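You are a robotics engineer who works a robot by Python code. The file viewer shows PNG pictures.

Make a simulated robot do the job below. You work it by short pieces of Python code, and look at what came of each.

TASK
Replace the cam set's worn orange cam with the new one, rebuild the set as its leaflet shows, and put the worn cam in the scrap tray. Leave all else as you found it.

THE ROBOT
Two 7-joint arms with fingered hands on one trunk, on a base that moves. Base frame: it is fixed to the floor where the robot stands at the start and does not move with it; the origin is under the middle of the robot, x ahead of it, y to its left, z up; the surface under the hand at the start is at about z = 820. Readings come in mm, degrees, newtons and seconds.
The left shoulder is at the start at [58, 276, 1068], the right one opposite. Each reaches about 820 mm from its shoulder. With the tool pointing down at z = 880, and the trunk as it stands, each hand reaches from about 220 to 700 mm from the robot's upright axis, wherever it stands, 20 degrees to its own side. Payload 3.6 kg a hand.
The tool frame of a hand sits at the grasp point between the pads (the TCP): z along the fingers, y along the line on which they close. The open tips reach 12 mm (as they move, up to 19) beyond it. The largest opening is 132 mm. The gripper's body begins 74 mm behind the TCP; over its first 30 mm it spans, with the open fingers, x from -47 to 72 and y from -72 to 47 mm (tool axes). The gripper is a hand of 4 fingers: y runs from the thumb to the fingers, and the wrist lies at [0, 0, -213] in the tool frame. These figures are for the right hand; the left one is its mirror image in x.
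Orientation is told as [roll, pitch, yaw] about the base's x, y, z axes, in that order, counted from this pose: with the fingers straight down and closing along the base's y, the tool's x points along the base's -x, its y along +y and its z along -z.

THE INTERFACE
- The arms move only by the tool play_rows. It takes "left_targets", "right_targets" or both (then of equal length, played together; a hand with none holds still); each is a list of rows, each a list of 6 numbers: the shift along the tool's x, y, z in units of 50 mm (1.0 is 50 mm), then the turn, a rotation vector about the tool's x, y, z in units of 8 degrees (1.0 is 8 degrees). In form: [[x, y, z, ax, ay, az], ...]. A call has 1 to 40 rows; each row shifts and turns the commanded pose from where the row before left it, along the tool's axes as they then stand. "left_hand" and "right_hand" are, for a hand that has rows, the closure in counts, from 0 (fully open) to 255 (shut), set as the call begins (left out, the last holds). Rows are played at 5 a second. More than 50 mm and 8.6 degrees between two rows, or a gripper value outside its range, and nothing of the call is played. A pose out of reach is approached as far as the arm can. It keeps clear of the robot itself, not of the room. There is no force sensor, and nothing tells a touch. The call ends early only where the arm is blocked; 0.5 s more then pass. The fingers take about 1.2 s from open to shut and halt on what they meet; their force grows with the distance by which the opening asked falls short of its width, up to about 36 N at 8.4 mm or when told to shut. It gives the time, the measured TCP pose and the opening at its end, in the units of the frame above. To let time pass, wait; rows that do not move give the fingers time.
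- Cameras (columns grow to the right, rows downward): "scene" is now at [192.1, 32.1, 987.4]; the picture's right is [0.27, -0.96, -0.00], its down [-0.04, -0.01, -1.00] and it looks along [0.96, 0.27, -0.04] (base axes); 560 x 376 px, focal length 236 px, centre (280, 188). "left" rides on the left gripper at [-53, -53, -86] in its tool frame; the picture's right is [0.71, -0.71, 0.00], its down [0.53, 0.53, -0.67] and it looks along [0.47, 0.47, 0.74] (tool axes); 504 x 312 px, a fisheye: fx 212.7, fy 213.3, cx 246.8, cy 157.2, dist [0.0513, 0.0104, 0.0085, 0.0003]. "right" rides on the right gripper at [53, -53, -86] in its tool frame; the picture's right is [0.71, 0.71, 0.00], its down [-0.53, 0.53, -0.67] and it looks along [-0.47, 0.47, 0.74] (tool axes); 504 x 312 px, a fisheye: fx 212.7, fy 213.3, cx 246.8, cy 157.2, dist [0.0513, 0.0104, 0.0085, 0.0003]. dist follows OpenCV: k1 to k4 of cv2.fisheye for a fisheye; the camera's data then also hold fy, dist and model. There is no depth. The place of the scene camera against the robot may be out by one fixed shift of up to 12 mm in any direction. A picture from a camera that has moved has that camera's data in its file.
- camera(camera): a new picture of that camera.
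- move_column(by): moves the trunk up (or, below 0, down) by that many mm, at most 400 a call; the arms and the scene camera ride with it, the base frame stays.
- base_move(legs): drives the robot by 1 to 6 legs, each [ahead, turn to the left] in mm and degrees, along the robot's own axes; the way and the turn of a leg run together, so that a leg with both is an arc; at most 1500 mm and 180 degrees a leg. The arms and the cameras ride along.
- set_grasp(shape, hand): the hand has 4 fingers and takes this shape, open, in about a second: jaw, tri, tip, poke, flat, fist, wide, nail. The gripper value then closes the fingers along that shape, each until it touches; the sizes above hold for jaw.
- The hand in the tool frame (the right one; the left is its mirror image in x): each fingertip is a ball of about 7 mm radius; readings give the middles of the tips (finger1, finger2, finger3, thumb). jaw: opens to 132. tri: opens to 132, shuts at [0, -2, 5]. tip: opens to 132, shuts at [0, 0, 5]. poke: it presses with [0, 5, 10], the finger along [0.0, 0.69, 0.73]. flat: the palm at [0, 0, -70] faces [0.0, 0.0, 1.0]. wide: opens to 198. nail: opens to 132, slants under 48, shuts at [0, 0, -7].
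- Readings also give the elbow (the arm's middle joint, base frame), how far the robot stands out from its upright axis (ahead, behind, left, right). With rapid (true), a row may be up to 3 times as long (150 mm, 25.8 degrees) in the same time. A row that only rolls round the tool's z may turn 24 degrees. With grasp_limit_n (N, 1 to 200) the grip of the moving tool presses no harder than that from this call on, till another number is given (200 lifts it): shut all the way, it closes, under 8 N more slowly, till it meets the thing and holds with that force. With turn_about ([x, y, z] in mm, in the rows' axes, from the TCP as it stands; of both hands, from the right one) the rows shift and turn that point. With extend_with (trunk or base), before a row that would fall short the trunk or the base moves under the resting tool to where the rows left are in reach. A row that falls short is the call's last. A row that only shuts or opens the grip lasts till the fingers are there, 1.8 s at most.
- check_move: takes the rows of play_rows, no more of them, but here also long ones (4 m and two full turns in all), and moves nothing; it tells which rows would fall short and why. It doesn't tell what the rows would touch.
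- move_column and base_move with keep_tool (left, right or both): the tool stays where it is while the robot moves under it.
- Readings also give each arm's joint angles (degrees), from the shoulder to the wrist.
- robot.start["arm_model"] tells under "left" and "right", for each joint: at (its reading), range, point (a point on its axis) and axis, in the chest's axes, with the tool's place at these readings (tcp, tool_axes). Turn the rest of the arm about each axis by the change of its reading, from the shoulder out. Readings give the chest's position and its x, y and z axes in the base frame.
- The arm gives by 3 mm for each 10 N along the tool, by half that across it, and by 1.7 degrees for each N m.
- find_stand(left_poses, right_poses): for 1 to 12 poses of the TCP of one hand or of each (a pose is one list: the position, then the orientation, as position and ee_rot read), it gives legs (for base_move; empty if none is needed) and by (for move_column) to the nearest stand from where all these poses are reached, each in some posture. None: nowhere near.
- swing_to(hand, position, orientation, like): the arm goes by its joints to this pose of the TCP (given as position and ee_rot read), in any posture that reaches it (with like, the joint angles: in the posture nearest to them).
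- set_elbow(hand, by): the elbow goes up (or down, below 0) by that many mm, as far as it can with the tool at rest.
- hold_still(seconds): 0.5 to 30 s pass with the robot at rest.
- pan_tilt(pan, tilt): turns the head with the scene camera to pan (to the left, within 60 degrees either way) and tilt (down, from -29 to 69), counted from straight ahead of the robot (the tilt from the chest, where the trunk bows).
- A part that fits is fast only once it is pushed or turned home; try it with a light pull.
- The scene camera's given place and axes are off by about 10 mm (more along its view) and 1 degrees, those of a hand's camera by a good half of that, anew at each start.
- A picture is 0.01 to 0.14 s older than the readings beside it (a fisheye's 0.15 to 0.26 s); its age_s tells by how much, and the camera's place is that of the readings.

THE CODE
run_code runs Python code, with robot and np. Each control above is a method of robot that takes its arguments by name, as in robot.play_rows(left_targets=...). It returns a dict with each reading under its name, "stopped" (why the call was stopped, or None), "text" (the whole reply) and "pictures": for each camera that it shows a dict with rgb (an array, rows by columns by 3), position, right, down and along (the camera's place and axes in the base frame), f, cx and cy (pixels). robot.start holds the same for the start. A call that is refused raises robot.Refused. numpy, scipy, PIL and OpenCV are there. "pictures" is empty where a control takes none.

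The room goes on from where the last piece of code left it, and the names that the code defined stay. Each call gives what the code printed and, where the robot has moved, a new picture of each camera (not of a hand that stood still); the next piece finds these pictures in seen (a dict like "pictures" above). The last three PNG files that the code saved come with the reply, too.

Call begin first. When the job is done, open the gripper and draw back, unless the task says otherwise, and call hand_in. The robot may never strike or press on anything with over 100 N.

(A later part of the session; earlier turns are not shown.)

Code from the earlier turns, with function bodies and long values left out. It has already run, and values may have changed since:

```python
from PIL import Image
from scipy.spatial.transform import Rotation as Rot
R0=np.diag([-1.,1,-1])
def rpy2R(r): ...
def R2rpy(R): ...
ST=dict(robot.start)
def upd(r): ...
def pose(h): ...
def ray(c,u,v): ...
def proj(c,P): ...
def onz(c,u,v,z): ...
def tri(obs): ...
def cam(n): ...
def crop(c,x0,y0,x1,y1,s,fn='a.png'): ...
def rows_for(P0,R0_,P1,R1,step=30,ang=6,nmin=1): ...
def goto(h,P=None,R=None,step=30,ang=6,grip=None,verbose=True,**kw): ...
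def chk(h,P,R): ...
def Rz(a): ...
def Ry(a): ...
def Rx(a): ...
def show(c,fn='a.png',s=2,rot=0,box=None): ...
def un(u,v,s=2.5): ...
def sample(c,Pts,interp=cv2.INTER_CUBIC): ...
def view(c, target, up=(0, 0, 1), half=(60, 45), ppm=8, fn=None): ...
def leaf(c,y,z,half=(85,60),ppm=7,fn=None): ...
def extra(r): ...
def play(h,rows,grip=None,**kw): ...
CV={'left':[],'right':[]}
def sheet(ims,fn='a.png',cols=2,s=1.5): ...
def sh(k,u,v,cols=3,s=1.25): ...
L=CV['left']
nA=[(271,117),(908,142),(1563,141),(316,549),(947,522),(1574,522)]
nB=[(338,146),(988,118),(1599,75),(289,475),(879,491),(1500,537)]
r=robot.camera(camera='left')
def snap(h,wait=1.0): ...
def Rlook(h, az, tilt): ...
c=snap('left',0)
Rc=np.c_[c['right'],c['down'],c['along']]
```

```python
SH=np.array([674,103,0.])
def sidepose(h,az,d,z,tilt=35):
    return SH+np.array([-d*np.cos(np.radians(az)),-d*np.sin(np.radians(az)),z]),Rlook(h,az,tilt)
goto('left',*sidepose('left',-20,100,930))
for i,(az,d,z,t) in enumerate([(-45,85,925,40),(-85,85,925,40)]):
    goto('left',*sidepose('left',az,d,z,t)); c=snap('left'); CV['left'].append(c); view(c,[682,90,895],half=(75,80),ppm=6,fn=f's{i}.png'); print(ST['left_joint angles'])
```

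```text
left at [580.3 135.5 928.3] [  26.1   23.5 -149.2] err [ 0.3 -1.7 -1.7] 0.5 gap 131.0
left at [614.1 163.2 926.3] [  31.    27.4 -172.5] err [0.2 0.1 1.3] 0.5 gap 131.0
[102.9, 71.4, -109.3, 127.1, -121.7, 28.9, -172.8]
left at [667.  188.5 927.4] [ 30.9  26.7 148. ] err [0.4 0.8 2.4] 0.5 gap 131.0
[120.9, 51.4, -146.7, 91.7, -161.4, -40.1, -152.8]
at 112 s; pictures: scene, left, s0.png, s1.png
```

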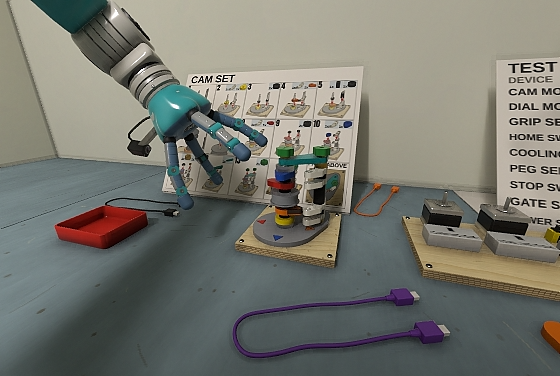

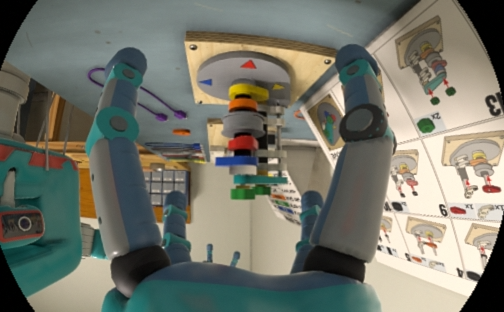

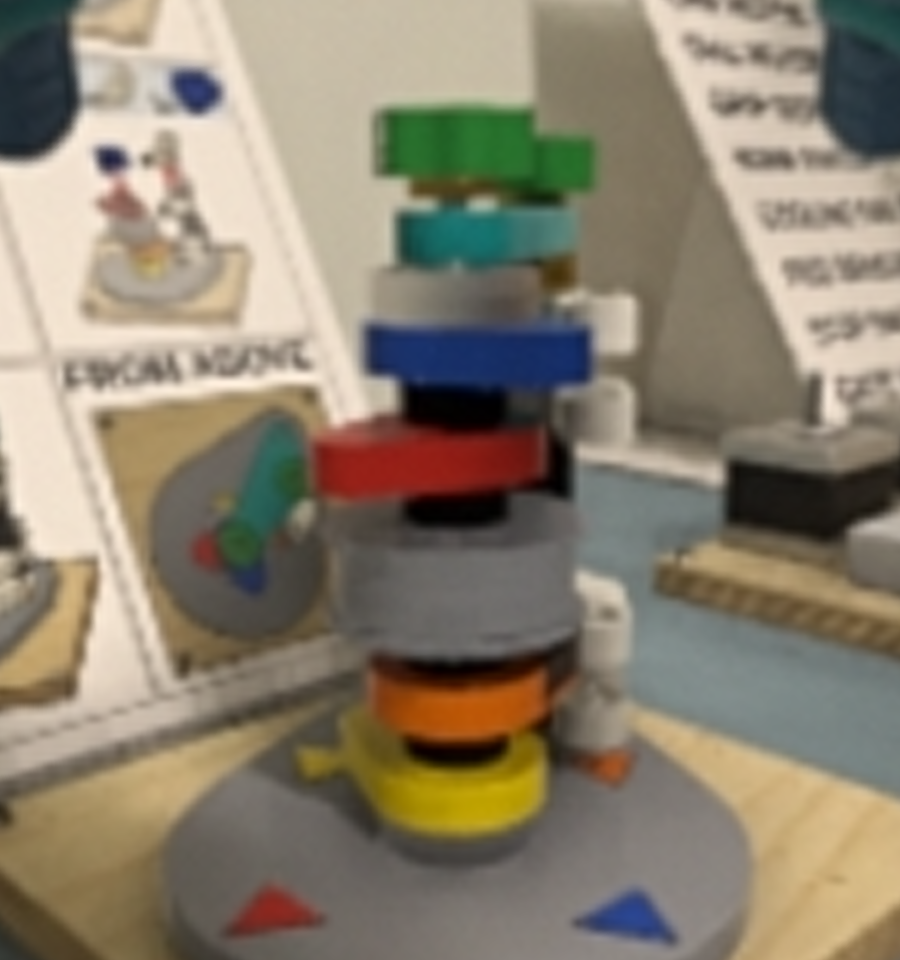

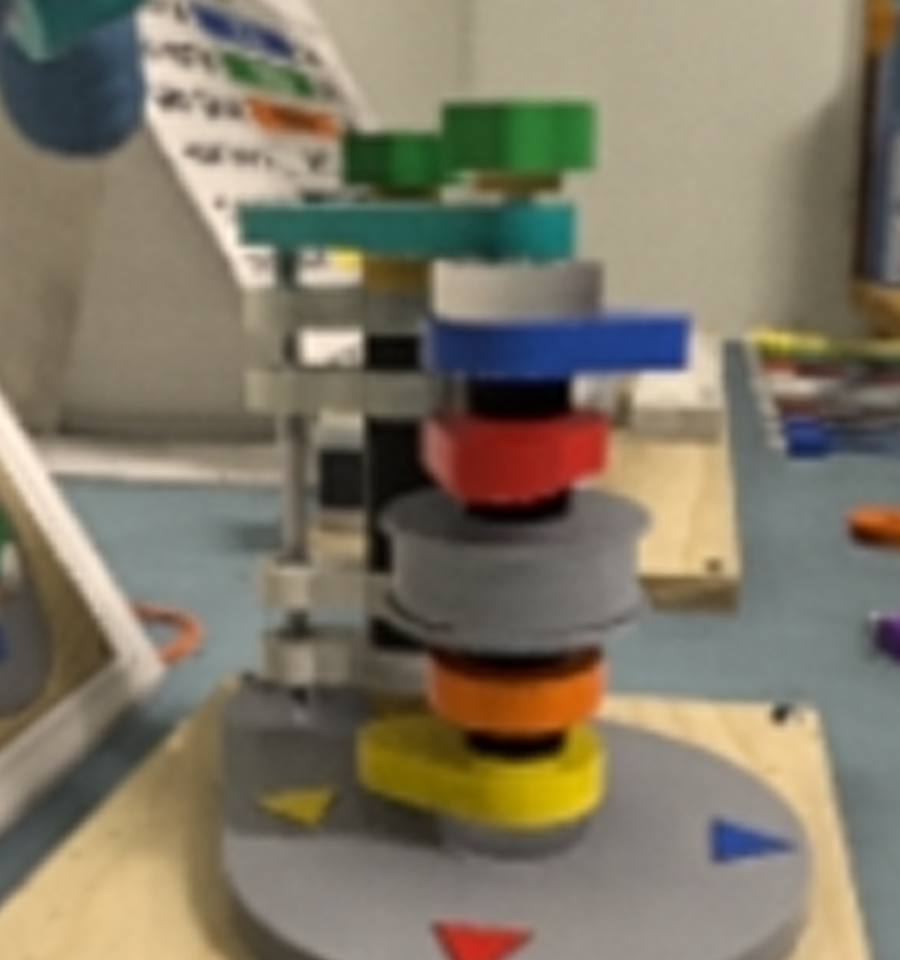

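```python
goto('left',[600,260,1010],Rlook('left',-40,35))
goto('left',[560,330,1040],Rz(-90)@R0)
print(ST['left_joint angles'],ST['right_joint angles'])
goto('right',[600,-30,1060],[0,0,0])
for yaw,P in [(-45,[660,80,1020]),(0,[670,80,1040]),(45,[675,75,1020]),(90,[680,75,1040]),(140,[680,70,1020])]:
    goto('right',P,[0,0,yaw]); c=snap('right'); CV['right'].append(c); print(ST['right_joint angles'],c['tcp'])
sheet([c['rgb'] for c in CV['right']],cols=3,s=1.25)
```

```text
>> left hand out of reach, approached as far as the arm can: row 2 (row 2: joint 3, 5 at its end (1 is at the shoulder); short by 16.0 mm and 5.0 degrees)
left at [658.4 197.2 936. ] [ 30.9  26.7 153.9] err [ 58.4 -62.8 -74. ] 39.0 gap 131.0
  >> left hand out of reach, approached as far as the arm can: row 1 (row 1: joint 3, 5 at its end (1 is at the shoulder); short by 8.0 mm and 4.0 degrees)
left at [658.1 197.4 936. ] [ 30.9  26.6 155. ] err [  98.1 -132.6 -104. ] 126.2 gap 131.0
[123.7, 55.8, -146.9, 98.2, -163.3, -33.5, -147.1] [94.8, 56.7, -51.3, 91.3, 104.2, -115.4, -29.6]
right at [ 598.9  -30.9 1058.1] [0.  0.  0.1] err [-1.1 -0.9 -1.9] 0.1 gap 131.9
  >> right hand out of reach, approached as far as the arm can: row 8 (row 8: the arm would meet the robot's body; short by 9.0 mm and 3.0 degrees)
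right at [ 657.6   72.8 1023. ] [ -0.2  -0.1 -42. ] err [-2.4 -7.2  3. ] 3.0 gap 131.9
[111.7, 5.6, -76.9, 40.0, 105.3, -95.7, 9.6] [ 657.7   72.4 1023. ]
  >> right hand out of reach, approached as far as the arm can: row 1 (row 1: the arm would meet the robot's body; short by 3.0 mm and 5.0 degrees)
right at [ 656.7   73.  1024. ] [ -0.2   0.1 -41.4] err [-13.3  -7.  -16. ] 41.4 gap 131.9
[111.7, 5.6, -76.9, 39.8, 105.3, -95.9, 9.0] [ 656.6   73.2 1024. ]
  >> right hand out of reach, approached as far as the arm can: row 4 (row 4: the arm would meet the robot's body; short by 1.0 mm and 6.0 degrees)
right at [ 659.5   72.4 1022.6] [ -0.   -0.1 -23.8] err [-15.5  -2.6   2.6] 68.8 gap 131.9
[111.1, 5.1, -75.4, 38.9, 103.3, -96.1, -9.0] [ 659.4   72.4 1022.9]
  >> right hand out of reach, approached as far as the arm can: row 1 (row 1: the arm would meet the robot's body; short by 1.0 mm and 6.0 degrees)
right at [ 659.5   72.4 1022.9] [  0.1  -0.1 -23.9] err [-20.5  -2.6 -17.1] 113.9 gap 131.9
[111.1, 5.1, -75.4, 38.9, 103.3, -96.1, -9.0] [ 659.5   72.3 1022.9]
  >> right hand out of reach, approached as far as the arm can: row 2 (row 2: the arm would meet the robot's body; short by 1.0 mm and 3.0 degrees)
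right at [ 661.2   72.8 1022.1] [  0.1   0.1 -15.2] err [-18.8   2.8   2.1] 155.2 gap 131.9
[110.6, 4.3, -72.0, 37.3, 100.3, -98.0, -18.3] [ 661.4   72.4 1022.6]
at 126 s; pictures: scene, right, left, a.png
```

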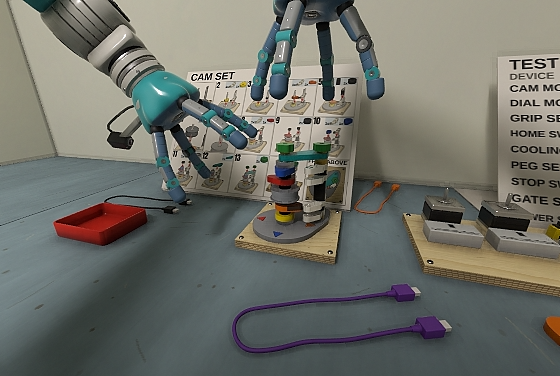

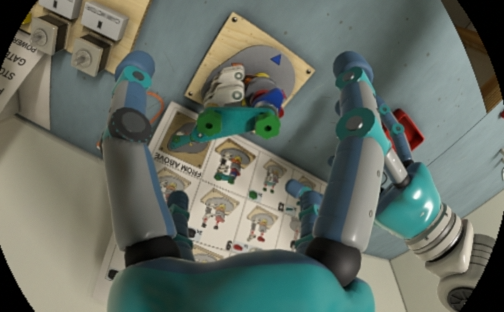

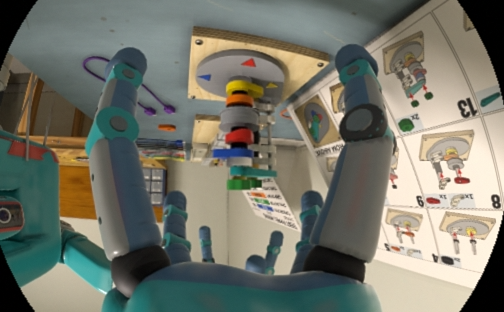

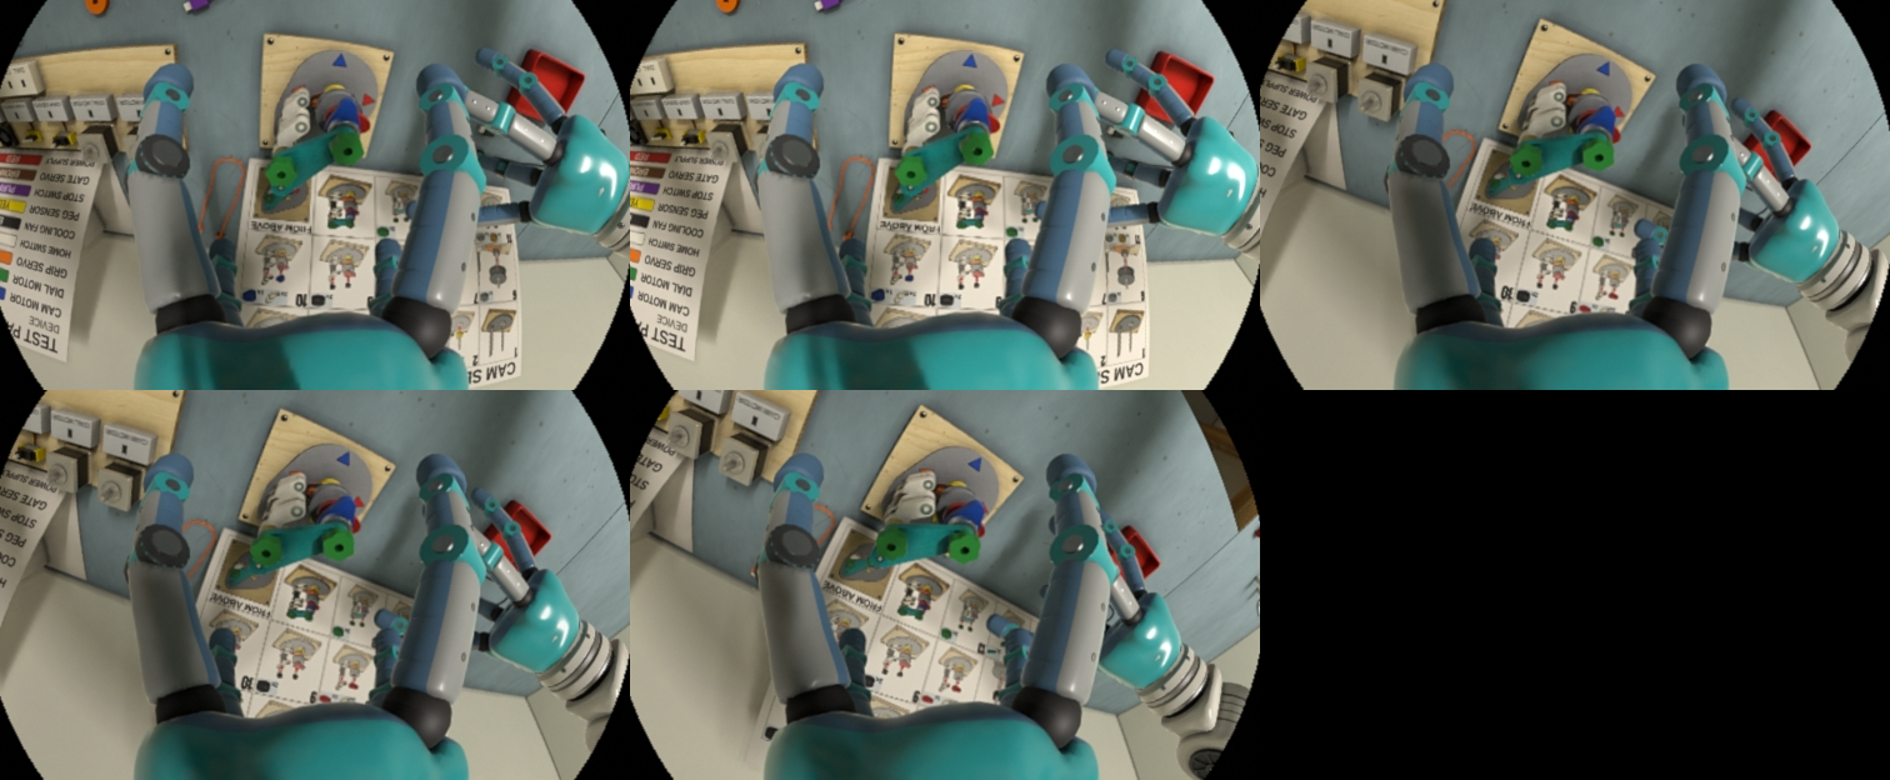

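```python
class Short(Exception): pass
def play(h,rows,grip=None,strict=True,**kw):
    r=None
    for i in range(0,len(rows),40):
        a={h+'_targets':rows[i:i+40]}
        if grip is not None: a[h+'_hand']=int(grip)
        r=upd(robot.play_rows(**a,**kw)); extra(r)
        if r['stopped'] or 'out of reach' in r['text']:
            print('STOPPED',r['stopped'],pose(h)[0],ST[h+'_joint angles'])
            if strict: raise Short()
            break
    return r
goto('right',[600,-120,1050],[0,0,0])
P,R=pose('left')
chk('left',P+[0,30,70],R)
chk('left',P+[-20,40,0],R)
```

```text
right at [ 601.6 -121.3 1050.4] [0. 0. 0.] err [ 1.6 -1.3  0.4] 0.0 gap 131.9
left hand would fall short: row 1 (row 1: joint 3, 5 at its end (1 is at the shoulder); short by 72.0 mm and 0.0 degrees; another posture of the arm reaches the last pose; with extend_with the robot looks for a place from which the rows are in reach)
left fingertips at the last pose, as now bent (base frame): [[600.0, 252.0, 971.0], [618.0, 174.0, 1036.0], [718.0, 197.0, 1036.0], [701.0, 274.0, 970.0]]
left hand would fall short: row 1 (row 1: joint 3, 5 at its end (1 is at the shoulder); short by 40.0 mm and 0.0 degrees; another posture of the arm reaches the last pose; with extend_with the robot looks for a place from which the rows are in reach)
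left fingertips at the last pose, as now bent (base frame): [[580.0, 262.0, 901.0], [598.0, 184.0, 966.0], [698.0, 207.0, 966.0], [680.0, 284.0, 900.0]]
at 128 s; pictures: scene, right
```

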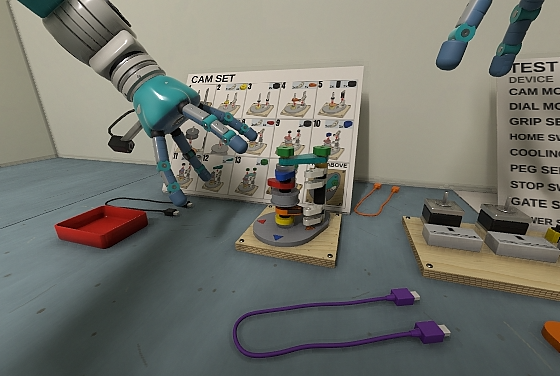

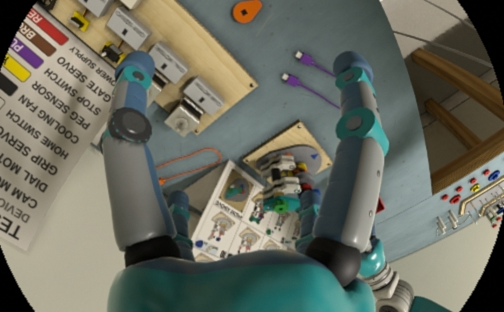

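```python
r=upd(robot.move_column(by=130)); extra(r); print(pose('left')[0],pose('right')[0],ST['chest position'],ST['chest axes'])
try:
    r=upd(robot.swing_to(hand='left',position=[590,300,1100],orientation=[0,0,-90],like=[95,55,-60,90,-75,100,-110])); extra(r); print(r['stopped'],pose('left')[0],ST['left_joint angles'])
except robot.Refused as e: print(e)
```

```text
[ 658.4  198.3 1065.7] [ 600.2 -120.2 1179.2] [152.1, -0.4, 1236.3] [[1.0, -0.0007, -0.0093], [0.0007, 1.0, -0.0001], [0.0093, 0.0001, 1.0]]
None [ 591.5  301.2 1100.2] [82.4, 72.3, -71.0, 107.3, -80.0, 89.8, -127.4]
at 133 s; pictures: scene, right, left
```

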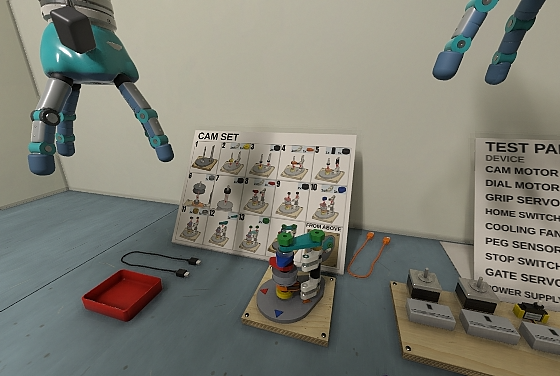

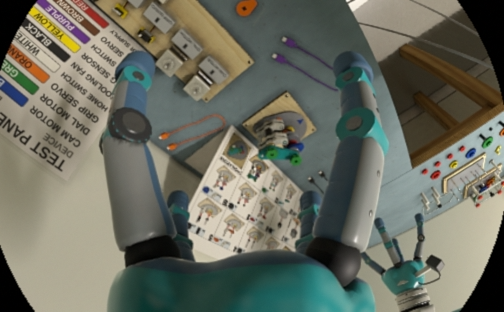

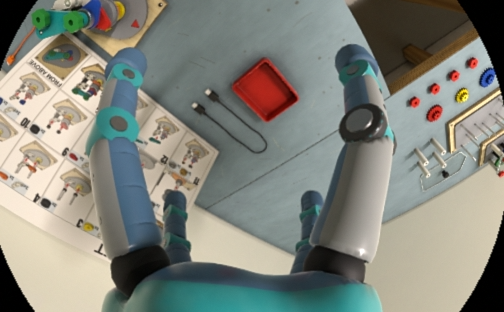

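```python
goto('left',[570,330,1170])
r=upd(robot.move_column(by=-140)); extra(r); print(pose('left')[0],pose('right')[0],ST['chest position'])
CV['right']=[CV['right'][i] for i in (0,2,4)]
ims=[]
for yaw,P in [(30,[660,30,1020]),(80,[670,40,1030]),(130,[670,40,1020])]:
    goto('right',P,[0,0,yaw]); c=snap('right'); CV['right'].append(c); print(ST['right_joint angles'],c['tcp']); ims.append(c['rgb'])
sheet(ims,cols=3,s=1.25)
```

```text
left at [ 567.5  330.  1170.8] [ -0.1   0.1 -90.1] err [-2.5  0.   0.8] 0.1 gap 131.0
[ 567.   329.4 1030.7] [ 600.5 -119.3 1040.9] [160.8, -1.2, 1098.5]
right at [ 660.8   26.9 1019.9] [-0.3  0.2 29.8] err [ 0.8 -3.1 -0.1] 0.4 gap 131.9
[105.1, 14.4, -65.9, 53.7, 94.9, -101.1, -58.1] [ 660.9   26.5 1019.6]
right at [ 668.3   42.9 1031.2] [ 0.3  0.1 80. ] err [-1.7  2.9  1.2] 0.3 gap 131.9
[107.3, 9.0, -63.4, 43.1, 92.5, -103.1, -112.8] [ 668.4   42.9 1031.1]
right at [ 670.1   37.9 1020.2] [ -0.3   0.  130.1] err [ 0.1 -2.1  0.2] 0.3 gap 131.9
[106.7, 10.5, -64.5, 45.7, 93.1, -101.8, -162.0] [ 670.    38.  1020.2]
at 146 s; pictures: scene, right, left, a.png
```

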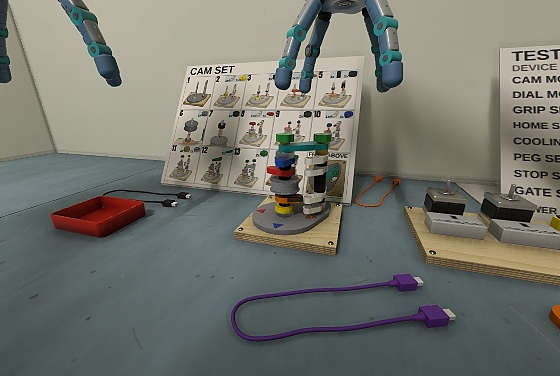

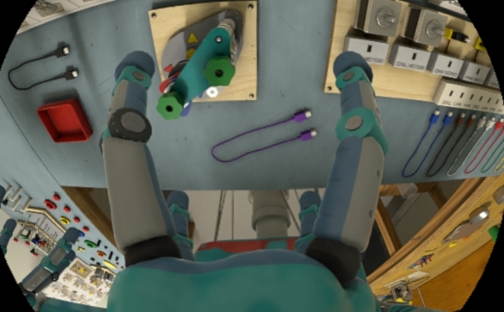

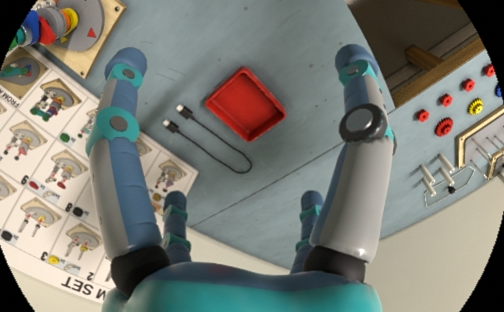

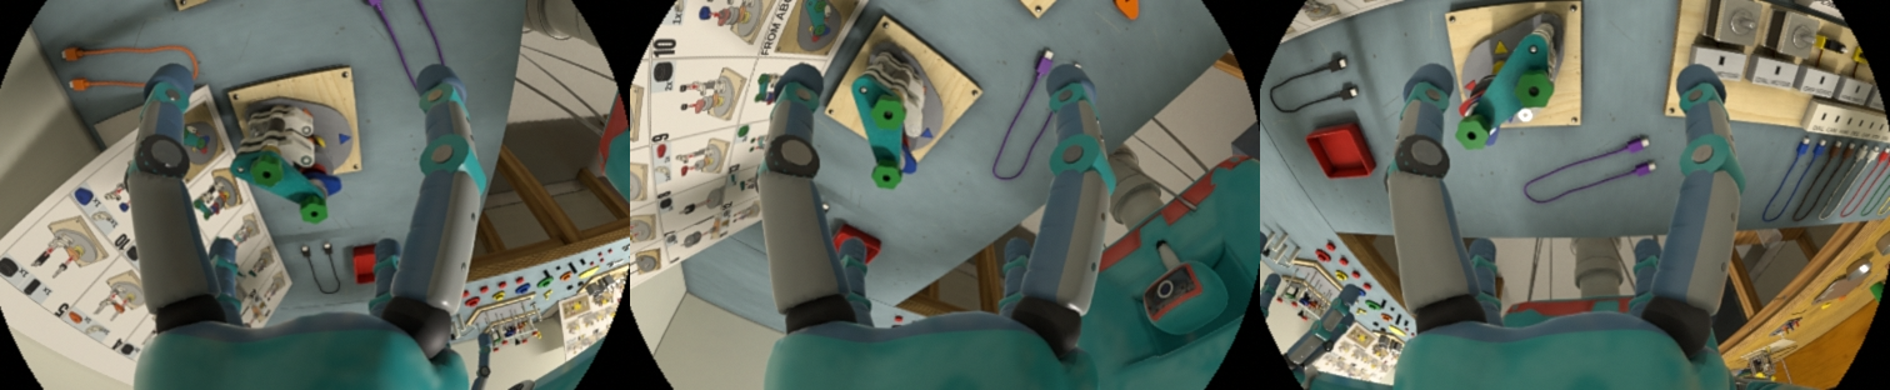

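```python
goto('right',[600,-20,1030],[0,0,30])
goto('right',*sidepose('right',45,125,990,30))
for i,(az,d,z,t) in enumerate([(45,115,935,35),(70,130,940,35)]):
    goto('right',*sidepose('right',az,d,z,t)); c=snap('right'); CV['right'].append(c); view(c,[682,85,895],half=(75,80),ppm=6,fn=f's{i}.png'); print(ST['right_joint angles'])
```

```text
right at [ 601.4  -17.7 1030.7] [ 0.1  0.1 29.8] err [1.4 2.3 0.7] 0.2 gap 131.9
right at [583.4  13.6 989. ] [ 22.3 -20.6  -4.1] err [-2.2 -1.  -1. ] 0.1 gap 131.9
right at [593.4  18.7 936. ] [ 26.1 -24.3  -5.8] err [ 0.7 -3.   1. ] 0.5 gap 131.9
[83.4, 35.9, -69.8, 115.2, 59.5, -70.7, 9.6]
right at [630.7 -15.3 939.2] [ 26.5 -23.9  19.4] err [ 1.2  3.9 -0.8] 0.2 gap 131.9
[80.0, 44.1, -66.5, 104.1, 84.1, -58.2, -38.8]
at 157 s; pictures: scene, right, s0.png, s1.png
```

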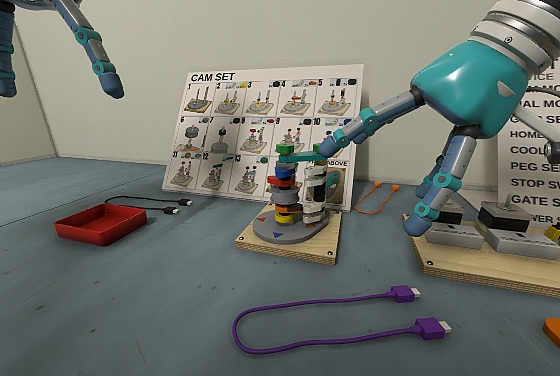

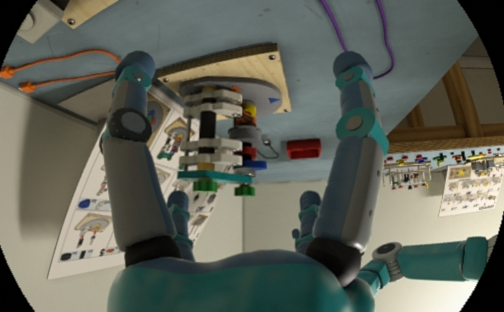

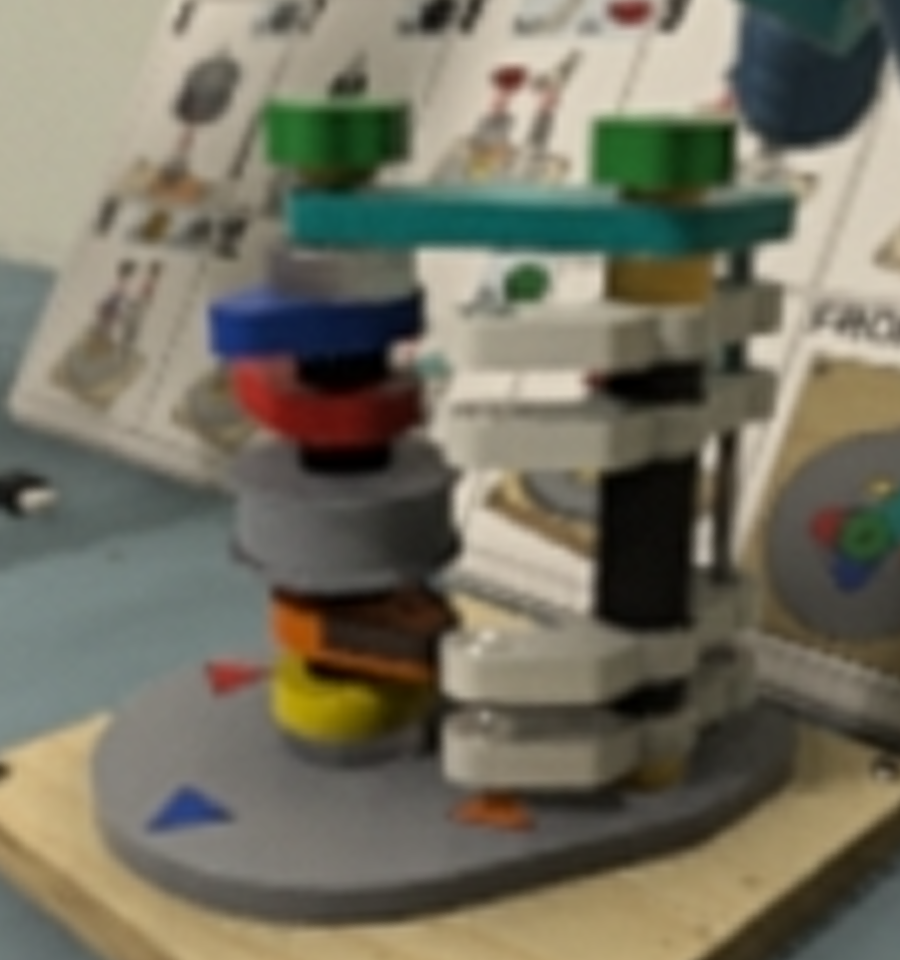

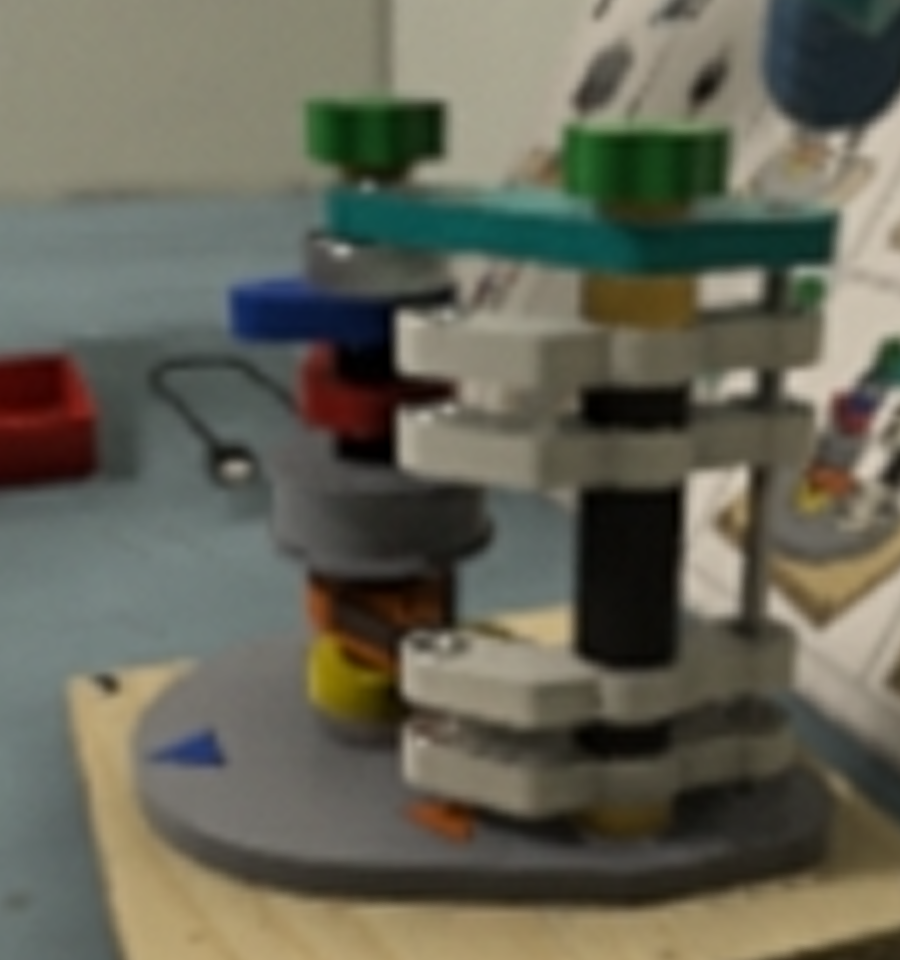

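```python
CORR={'left':np.zeros(6),'right':np.zeros(6),'scene':np.zeros(6)}
def fix(c,corr=None):
    k=CORR[c['h']] if corr is None else corr
    raw=c.get('raw') or {a:np.array(c[a],float) for a in('position','right','down','along')}
    Rc=np.c_[raw['right'],raw['down'],raw['along']]; U,_,Vt=np.linalg.svd(Rc); Rc=U@Vt
    d=dict(c); d['raw']=raw; d['position']=raw['position']+Rc@k[:3]
    Rn=Rc@Rot.from_rotvec(k[3:6],degrees=True).as_matrix(); d['right'],d['down'],d['along']=Rn.T
    return d
def top(c,ctr,half=(40,40),ppm=6,fn=None):
    # plane z=ctr[2]; image right = -y, image up = +x
    xs=(np.arange(int(2*half[0]*ppm))+.5)/ppm-half[0]; ys=(np.arange(int(2*half[1]*ppm))+.5)/ppm-half[1]
    P=np.array(ctr,float)+xs[None,:,None]*np.array([0,-1,0])+ys[:,None,None]*np.array([-1,0,0])
    im=sample(c,P)
    if fn: Image.fromarray(im).save(fn)
    return im
def top2w(ctr,half,ppm,u,v): return np.array([ctr[0]-((v+.5)/ppm-half[1]),ctr[1]-((u+.5)/ppm-half[0]),ctr[2]])
ALL=CV['left']+CV['right']
sheet([top(c,[690,90,838],(90,90),2) for c in ALL],cols=5,s=1)
print(len(CV['left']),len(CV['right']))
```

```text
9 8
at 157 s; pictures: a.png
```

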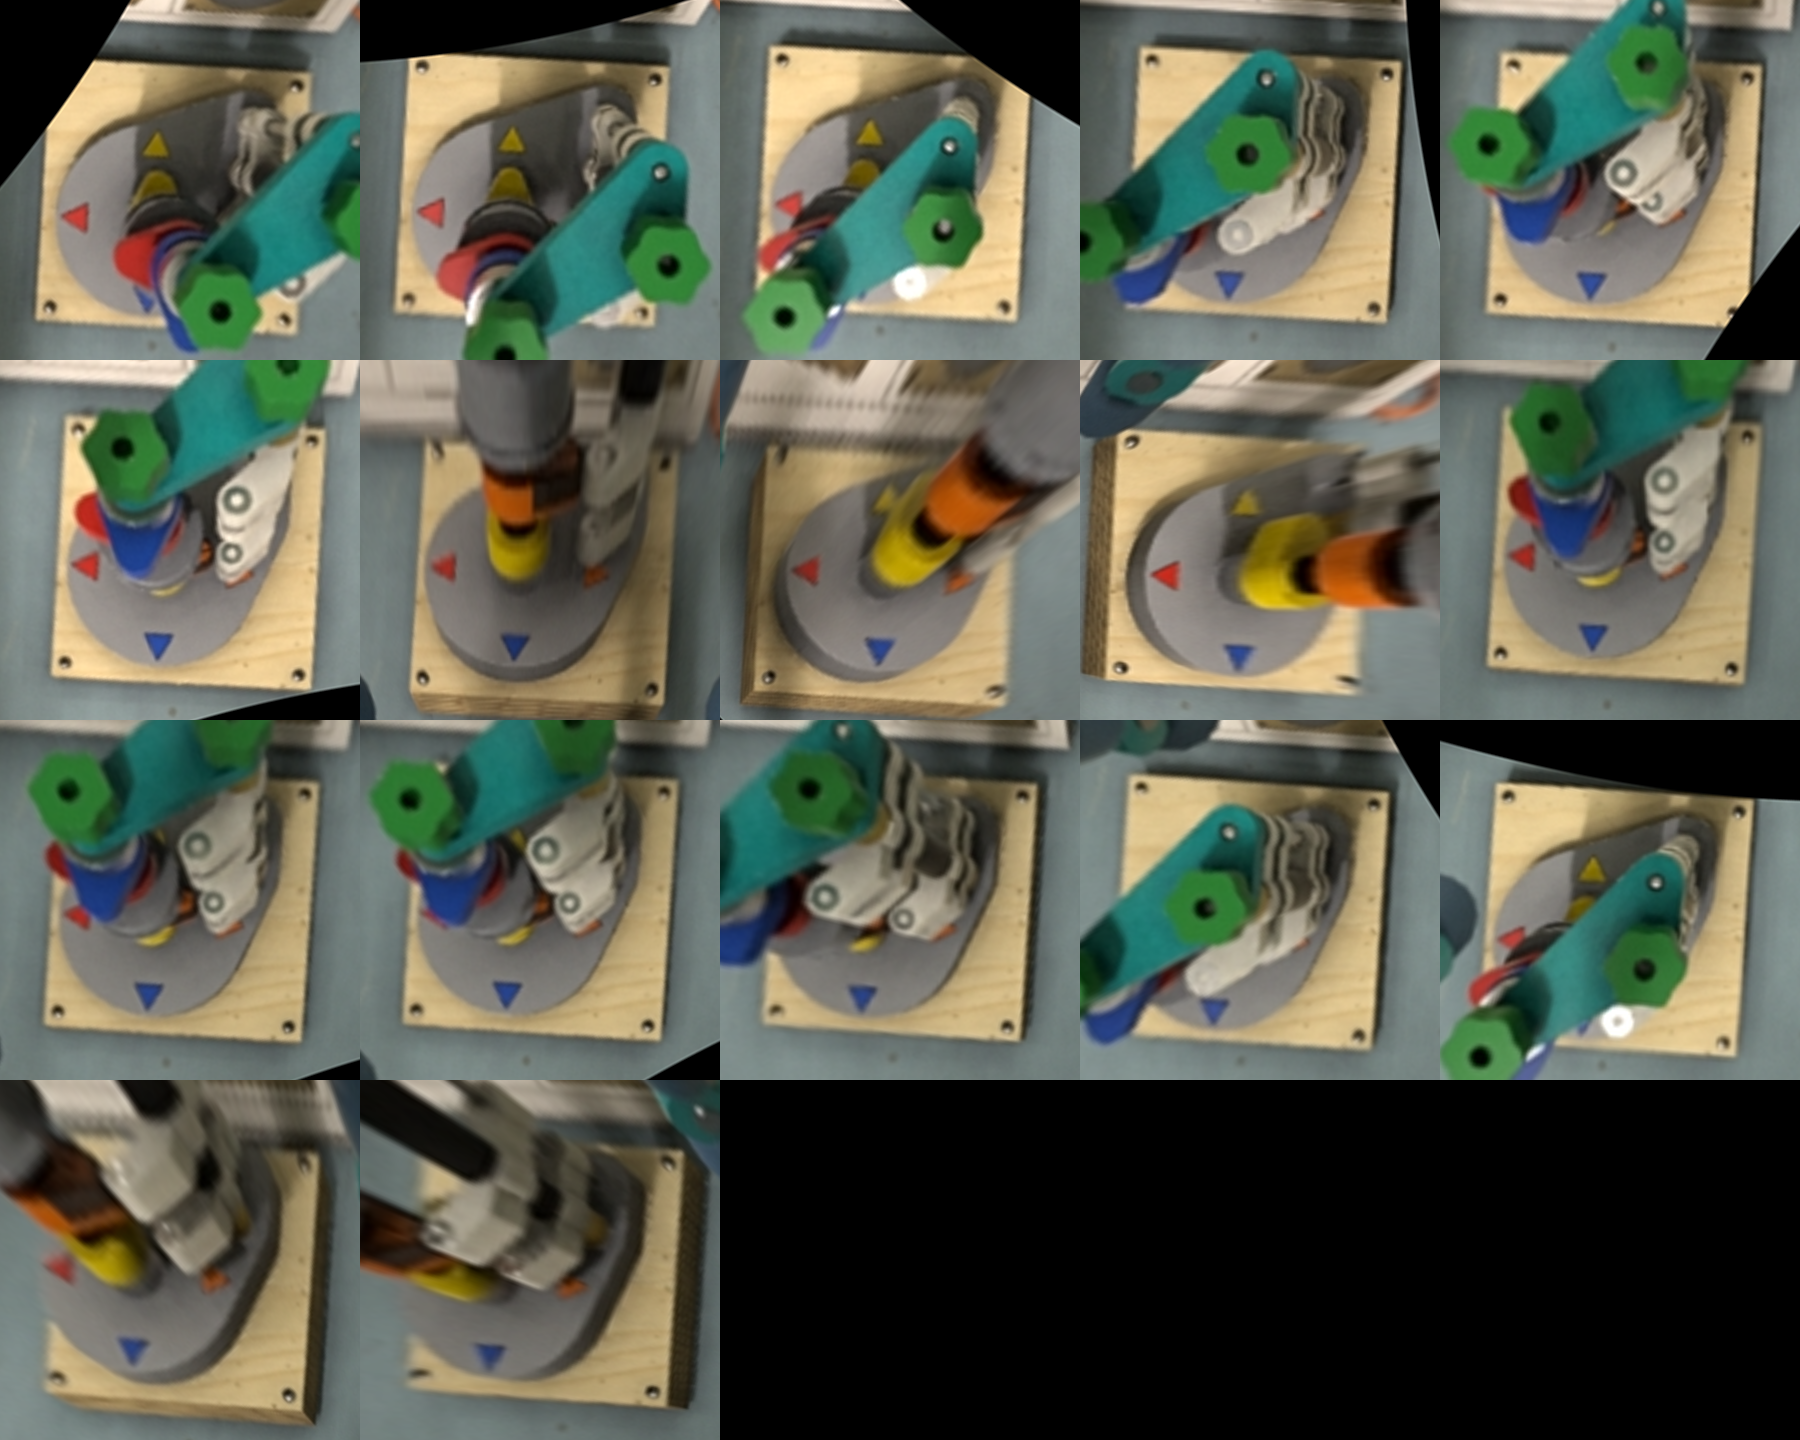

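```python
from scipy.optimize import least_squares
M=[dict(sFL=(49,307),sFR=(285,320),sBR=(297,86),aR=(77,217),aY=(155,146),nA=(220,312)),
dict(sFL=(408,300),sBL=(422,67),sBR=(658,81),aR=(433,213),aY=(512,142),nB=(668,265),pC=(660,172)),
dict(sBL=(782,60),sFR=(1003,306),aY=(868,135),nA=(785,317),nB=(943,229),pC=(950,146)),
dict(sBL=(1152,61),sBR=(1386,76),sFR=(1373,309),aB=(1229,281),nB=(1248,154),pC=(1266,77)),
dict(sBL=(1513,66),sBR=(1747,79),sFL=(1499,299),aB=(1591,283),nA=(1488,145),nB=(1646,63)),
dict(sBL=(78,428),sBR=(311,441),sFL=(64,662),sFR=(298,675),aB=(158,643),aR=(88,567),nA=(122,448)),
dict(sBL=(437,451),sBR=(664,462),sFL=(422,678),sFR=(652,689),aB=(514,644),aR=(446,568)),
dict(sBL=(781,454),sFL=(768,677),sFR=(994,691),aB=(880,648),aR=(808,571)),
dict(sBL=(1131,442),sFL=(1120,667),sFR=(1348,682),aB=(1240,655),aR=(1169,575),aY=(1246,505)),
dict(sFL=(1500,653),sFR=(1731,668),sBR=(1747,437),aB=(1593,634),aR=(1524,557),nA=(1550,422)),
dict(sFL=(57,1011),sFR=(288,1027),sBR=(305,793),aB=(148,993),nA=(68,791)),
dict(sFL=(416,1010),sFR=(647,1026),sBR=(664,792),aB=(507,992),nA=(409,799)),
dict(sFL=(776,1011),sFR=(1007,1027),sBR=(1022,795),aB=(861,995),nB=(810,789),pC=(842,730)),
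dict(sBL=(1141,788),sBR=(1374,804),sFR=(1358,1035),aB=(1214,1009),nB=(1206,907),pC=(1228,832)),
dict(sBL=(1508,797),sBR=(1739,811),sFR=(1723,1042),aY=(1593,872),nA=(1480,1057),nB=(1644,969),pC=(1656,882)),
dict(sFL=(57,1378),sFR=(288,1394),sBR=(304,1162),aB=(133,1349),aR=(62,1269)),
dict(sFL=(419,1374),sFR=(653,1392),sBR=(668,1161),aB=(489,1354))]
OBS=[]
for k,m in enumerate(M):
    for n,(u,v) in m.items():
        OBS.append((k,n,proj(ALL[k],top2w([690,90,838],(90,90),2,u-360*(k%5),v-360*(k//5)))))
def BA(views,obs,sp=0.3,sr=0.08,spx=0.4,P0=None):
    names=sorted({o[1] for o in obs}); ni={n:i for i,n in enumerate(names)}
    fv=[fix(c) for c in views]
    X=np.array([tri([(fv[k],*uv) for k,m,uv in obs if m==n])[0] if not(P0 and n in P0) else P0[n] for n in names])
    nv=len(views); by=[[o for o in obs if o[0]==k] for k in range(nv)]
    idx=[np.array([ni[o[1]] for o in b],int) for b in by]; UV=[np.array([o[2] for o in b]).reshape(-1,2) for b in by]
    def f(x,parts=False):
        cc={'left':x[:6],'right':x[6:12]}; d=x[12:12+6*nv].reshape(nv,6); P=x[12+6*nv:].reshape(-1,3); r=[]
        for k,c in enumerate(views):
            r.append(((proj(fix(c,cc[c['h']]+d[k]),P[idx[k]])-UV[k])/spx).ravel())
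        if parts: return r
        return np.concatenate(r+[(d/[sp,sp,sp,sr,sr,sr]).ravel(),x[:12]/np.array([6,6,6,1,1,1]*2)])
    x0=np.r_[CORR['left'],CORR['right'],np.zeros(6*nv),X.ravel()]
    s=least_squares(f,x0,loss='soft_l1',f_scale=2,max_nfev=25)
    x=s.x; cov=np.linalg.pinv(s.jac.T@s.jac)
    print('left',np.round(x[:6],2).tolist(),'right',np.round(x[6:12],2).tolist()); print('sd',np.round(np.sqrt(np.diag(cov)[:12]),2).tolist())
    print('rms',[round(float(np.sqrt(np.mean(r**2)))*spx,2) if len(r) else None for r in f(x,True)])
    return x[:6],x[6:12],x[12:12+6*nv].reshape(nv,6),dict(zip(names,x[12+6*nv:].reshape(-1,3)))
cl_,cr_,D,PT=BA(ALL,OBS); CORR['left'],CORR['right']=cl_,cr_
print(np.round(D,2).tolist())
for n,p in PT.items(): print(n,p)
```

```text
left [2.94, -0.97, -1.7, -0.27, -0.07, 0.45] right [0.85, -0.81, -6.85, 0.4, 0.41, 0.05]
sd [0.56, 1.16, 1.51, 0.13, 0.19, 0.19, 0.66, 1.26, 1.59, 0.16, 0.2, 0.19]
rms [0.2, 0.25, 0.21, 0.32, 0.18, 0.19, 0.24, 0.17, 0.23, 0.16, 0.21, 0.22, 0.23, 0.17, 0.23, 0.23, 0.2]
[[-0.07, -0.22, -0.03, 0.06, -0.02, 0.01], [-0.17, -0.13, -0.02, 0.03, -0.04, -0.07], [0.27, 0.1, -0.0, -0.02, 0.1, 0.06], [-0.15, 0.32, 0.2, -0.09, -0.04, -0.05], [-0.43, -0.13, -0.08, 0.02, -0.12, -0.03], [0.48, -0.06, -0.05, 0.03, 0.1, 0.06], [-0.11, 0.18, 0.12, -0.06, -0.03, 0.0], [0.21, 0.08, -0.04, -0.02, 0.04, 0.0], [0.03, -0.12, -0.1, 0.05, 0.02, 0.02], [-0.18, 0.12, -0.03, -0.02, -0.08, -0.03], [-0.3, -0.07, 0.03, 0.04, -0.06, -0.02], [-0.09, -0.29, 0.01, 0.07, -0.01, -0.0], [0.45, 0.39, 0.09, -0.1, 0.14, 0.01], [0.19, -0.16, -0.06, 0.04, 0.06, 0.05], [0.16, 0.09, -0.06, -0.03, 0.01, 0.02], [-0.38, -0.2, -0.12, 0.05, -0.12, -0.03], [0.16, 0.15, 0.12, -0.04, 0.07, 0.0]]
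aB [636.1 105.4 839.4]
aR [675.  140.1 839.3]
aY [710.1 100.9 839.4]
nA [672.9 103.2 955.1]
nB [697.9  56.2 952.2]
pC [721.3  54.6 939.8]
sBL [747.7 146.6 832. ]
sBR [740.1  26.6 832.2]
sFL [628.  154.5 832. ]
sFR [620.3  34.4 832. ]
at 157 s; pictures: none, as the robot has not moved
```

```python
from PIL import ImageDraw
SH=np.array([673.0,103.2,0.]); YAW=-3.6
FV=[fix(c,CORR[c['h']]+D[k]) for k,c in enumerate(ALL)]
def side(c,ctr,half=(40,70),ppm=9,fn=None,grid=10,marks=()):
    ctr=np.array(ctr,float); d=ctr-np.array(c['position']); d[2]=0; d/=np.linalg.norm(d); x=np.cross(d,[0,0,1.])
    xs=(np.arange(int(2*half[0]*ppm))+.5)/ppm-half[0]; ys=(np.arange(int(2*half[1]*ppm))+.5)/ppm-half[1]
    P=ctr+xs[None,:,None]*x+ys[:,None,None]*np.array([0,0,-1.])
    I=Image.fromarray(sample(c,P)); dr=ImageDraw.Draw(I); W,H=I.size
    if grid:
        for z in np.arange(np.ceil((ctr[2]-half[1])/5)*5,ctr[2]+half[1],5):
            v=(ctr[2]+half[1]-z)*ppm; dr.line([(0,v),(22 if z%10==0 else 10,v)],fill=(255,0,255)); dr.line([(W/2-3,v),(W/2+3,v)],fill=(255,0,255))
            if z%10==0: dr.text((24,v-5),str(int(z)),fill=(255,0,255))
        for s_ in np.arange(-int(half[0]/5)*5,half[0],5):
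            u=(half[0]+s_)*ppm; dr.line([(u,0),(u,18 if s_%10==0 else 8)],fill=(255,0,255)); dr.line([(u,H),(u,H-(18 if s_%10==0 else 8))],fill=(255,0,255))
    n=np.array(c['position'])
    for pts in marks:
        pts=np.array(pts,float); t=((ctr-n)@d)/((pts-n)@d); Q=n+(pts-n)*t[:,None]
        for q in Q:
            u=(half[0]+(q-ctr)@x)*ppm; v=(ctr[2]+half[1]-q[2])*ppm; dr.ellipse([u-1,v-1,u+1,v+1],fill=(0,255,255))
    if fn: I.save(fn)
    return np.array(I)
def circ(c,r,z,n=36):
    a=np.linspace(0,2*np.pi,n,endpoint=False); return np.c_[c[0]+r*np.cos(a),c[1]+r*np.sin(a),np.full(n,z)]
print(FV[7]['position'],FV[8]['position'])
sheet([side(FV[k],SH+[0,0,898],half=(40,66)) for k in (7,8)],s=1)
```

```text
[536.6 246.2 941.9] [657.9 302.4 943.1]
at 157 s; pictures: a.png
```

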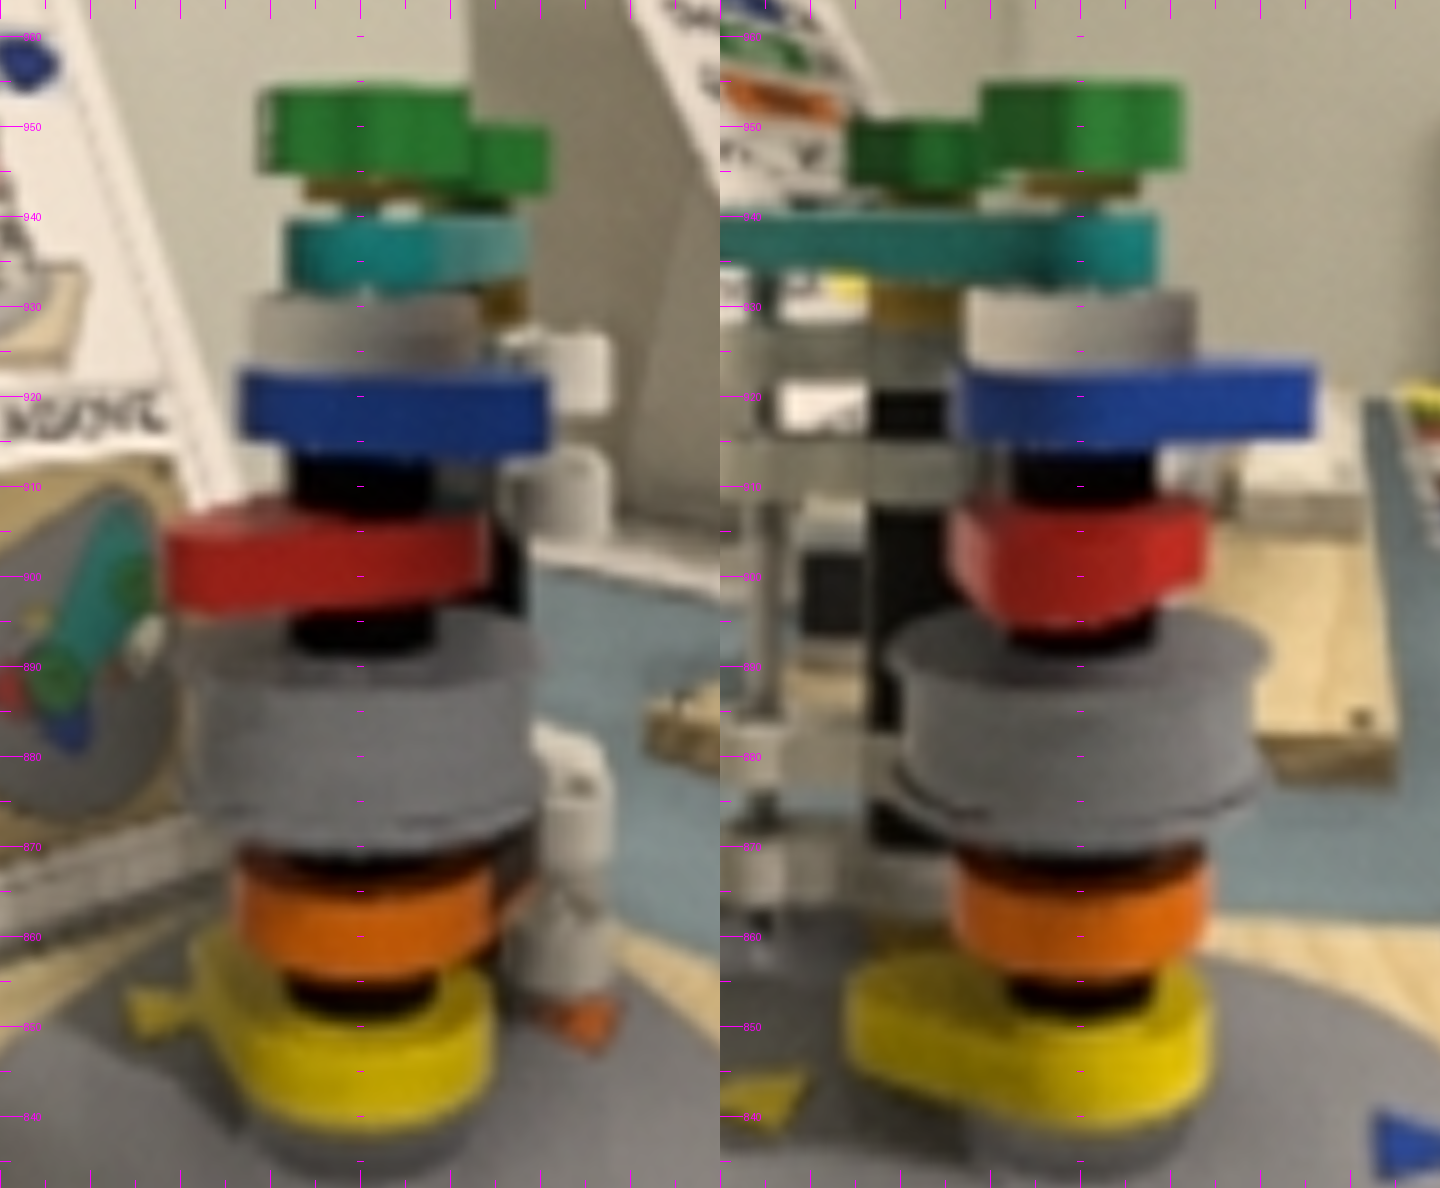

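```python
goto('right',[540,-30,990],Rlook('right',85,35))
goto('left',[540,190,990],[0,0,-90],grip=200)
upd(robot.hold_still(seconds=1)); print(ST['left_fingertips'],ST['left_finger_gap'])
goto('right',[540,50,1025],Rlook('right',90,45))
c=fix(snap('right')); Pl,Rl=pose('left'); print(c['position'],Pl)
side(c,Pl+[0,0,40],half=(65,65),ppm=8,fn='a.png');
```

```text
right at [539.9 -31.2 989.2] [ 25.8 -24.2  34.9] err [-0.1 -1.2 -0.8] 0.7 gap 131.9
left at [539.2 189.7 991.3] [  0.2  -0.2 -90.2] err [-0.8 -0.3  1.3] 0.3 gap 39.8
[[-21.1, 0.0, 4.6], [-0.1, 20.8, 4.6], [20.6, 0.0, 5.5], [0.4, -21.8, 4.8]] 28.8
right at [ 540.9   50.1 1025.3] [ 35.3 -30.1  35.1] err [0.9 0.1 0.3] 0.2 gap 131.9
[ 539.2  -70.2 1033.5] [539.3 189.8 991.3]
at 163 s; pictures: scene, right, left, a.png
```

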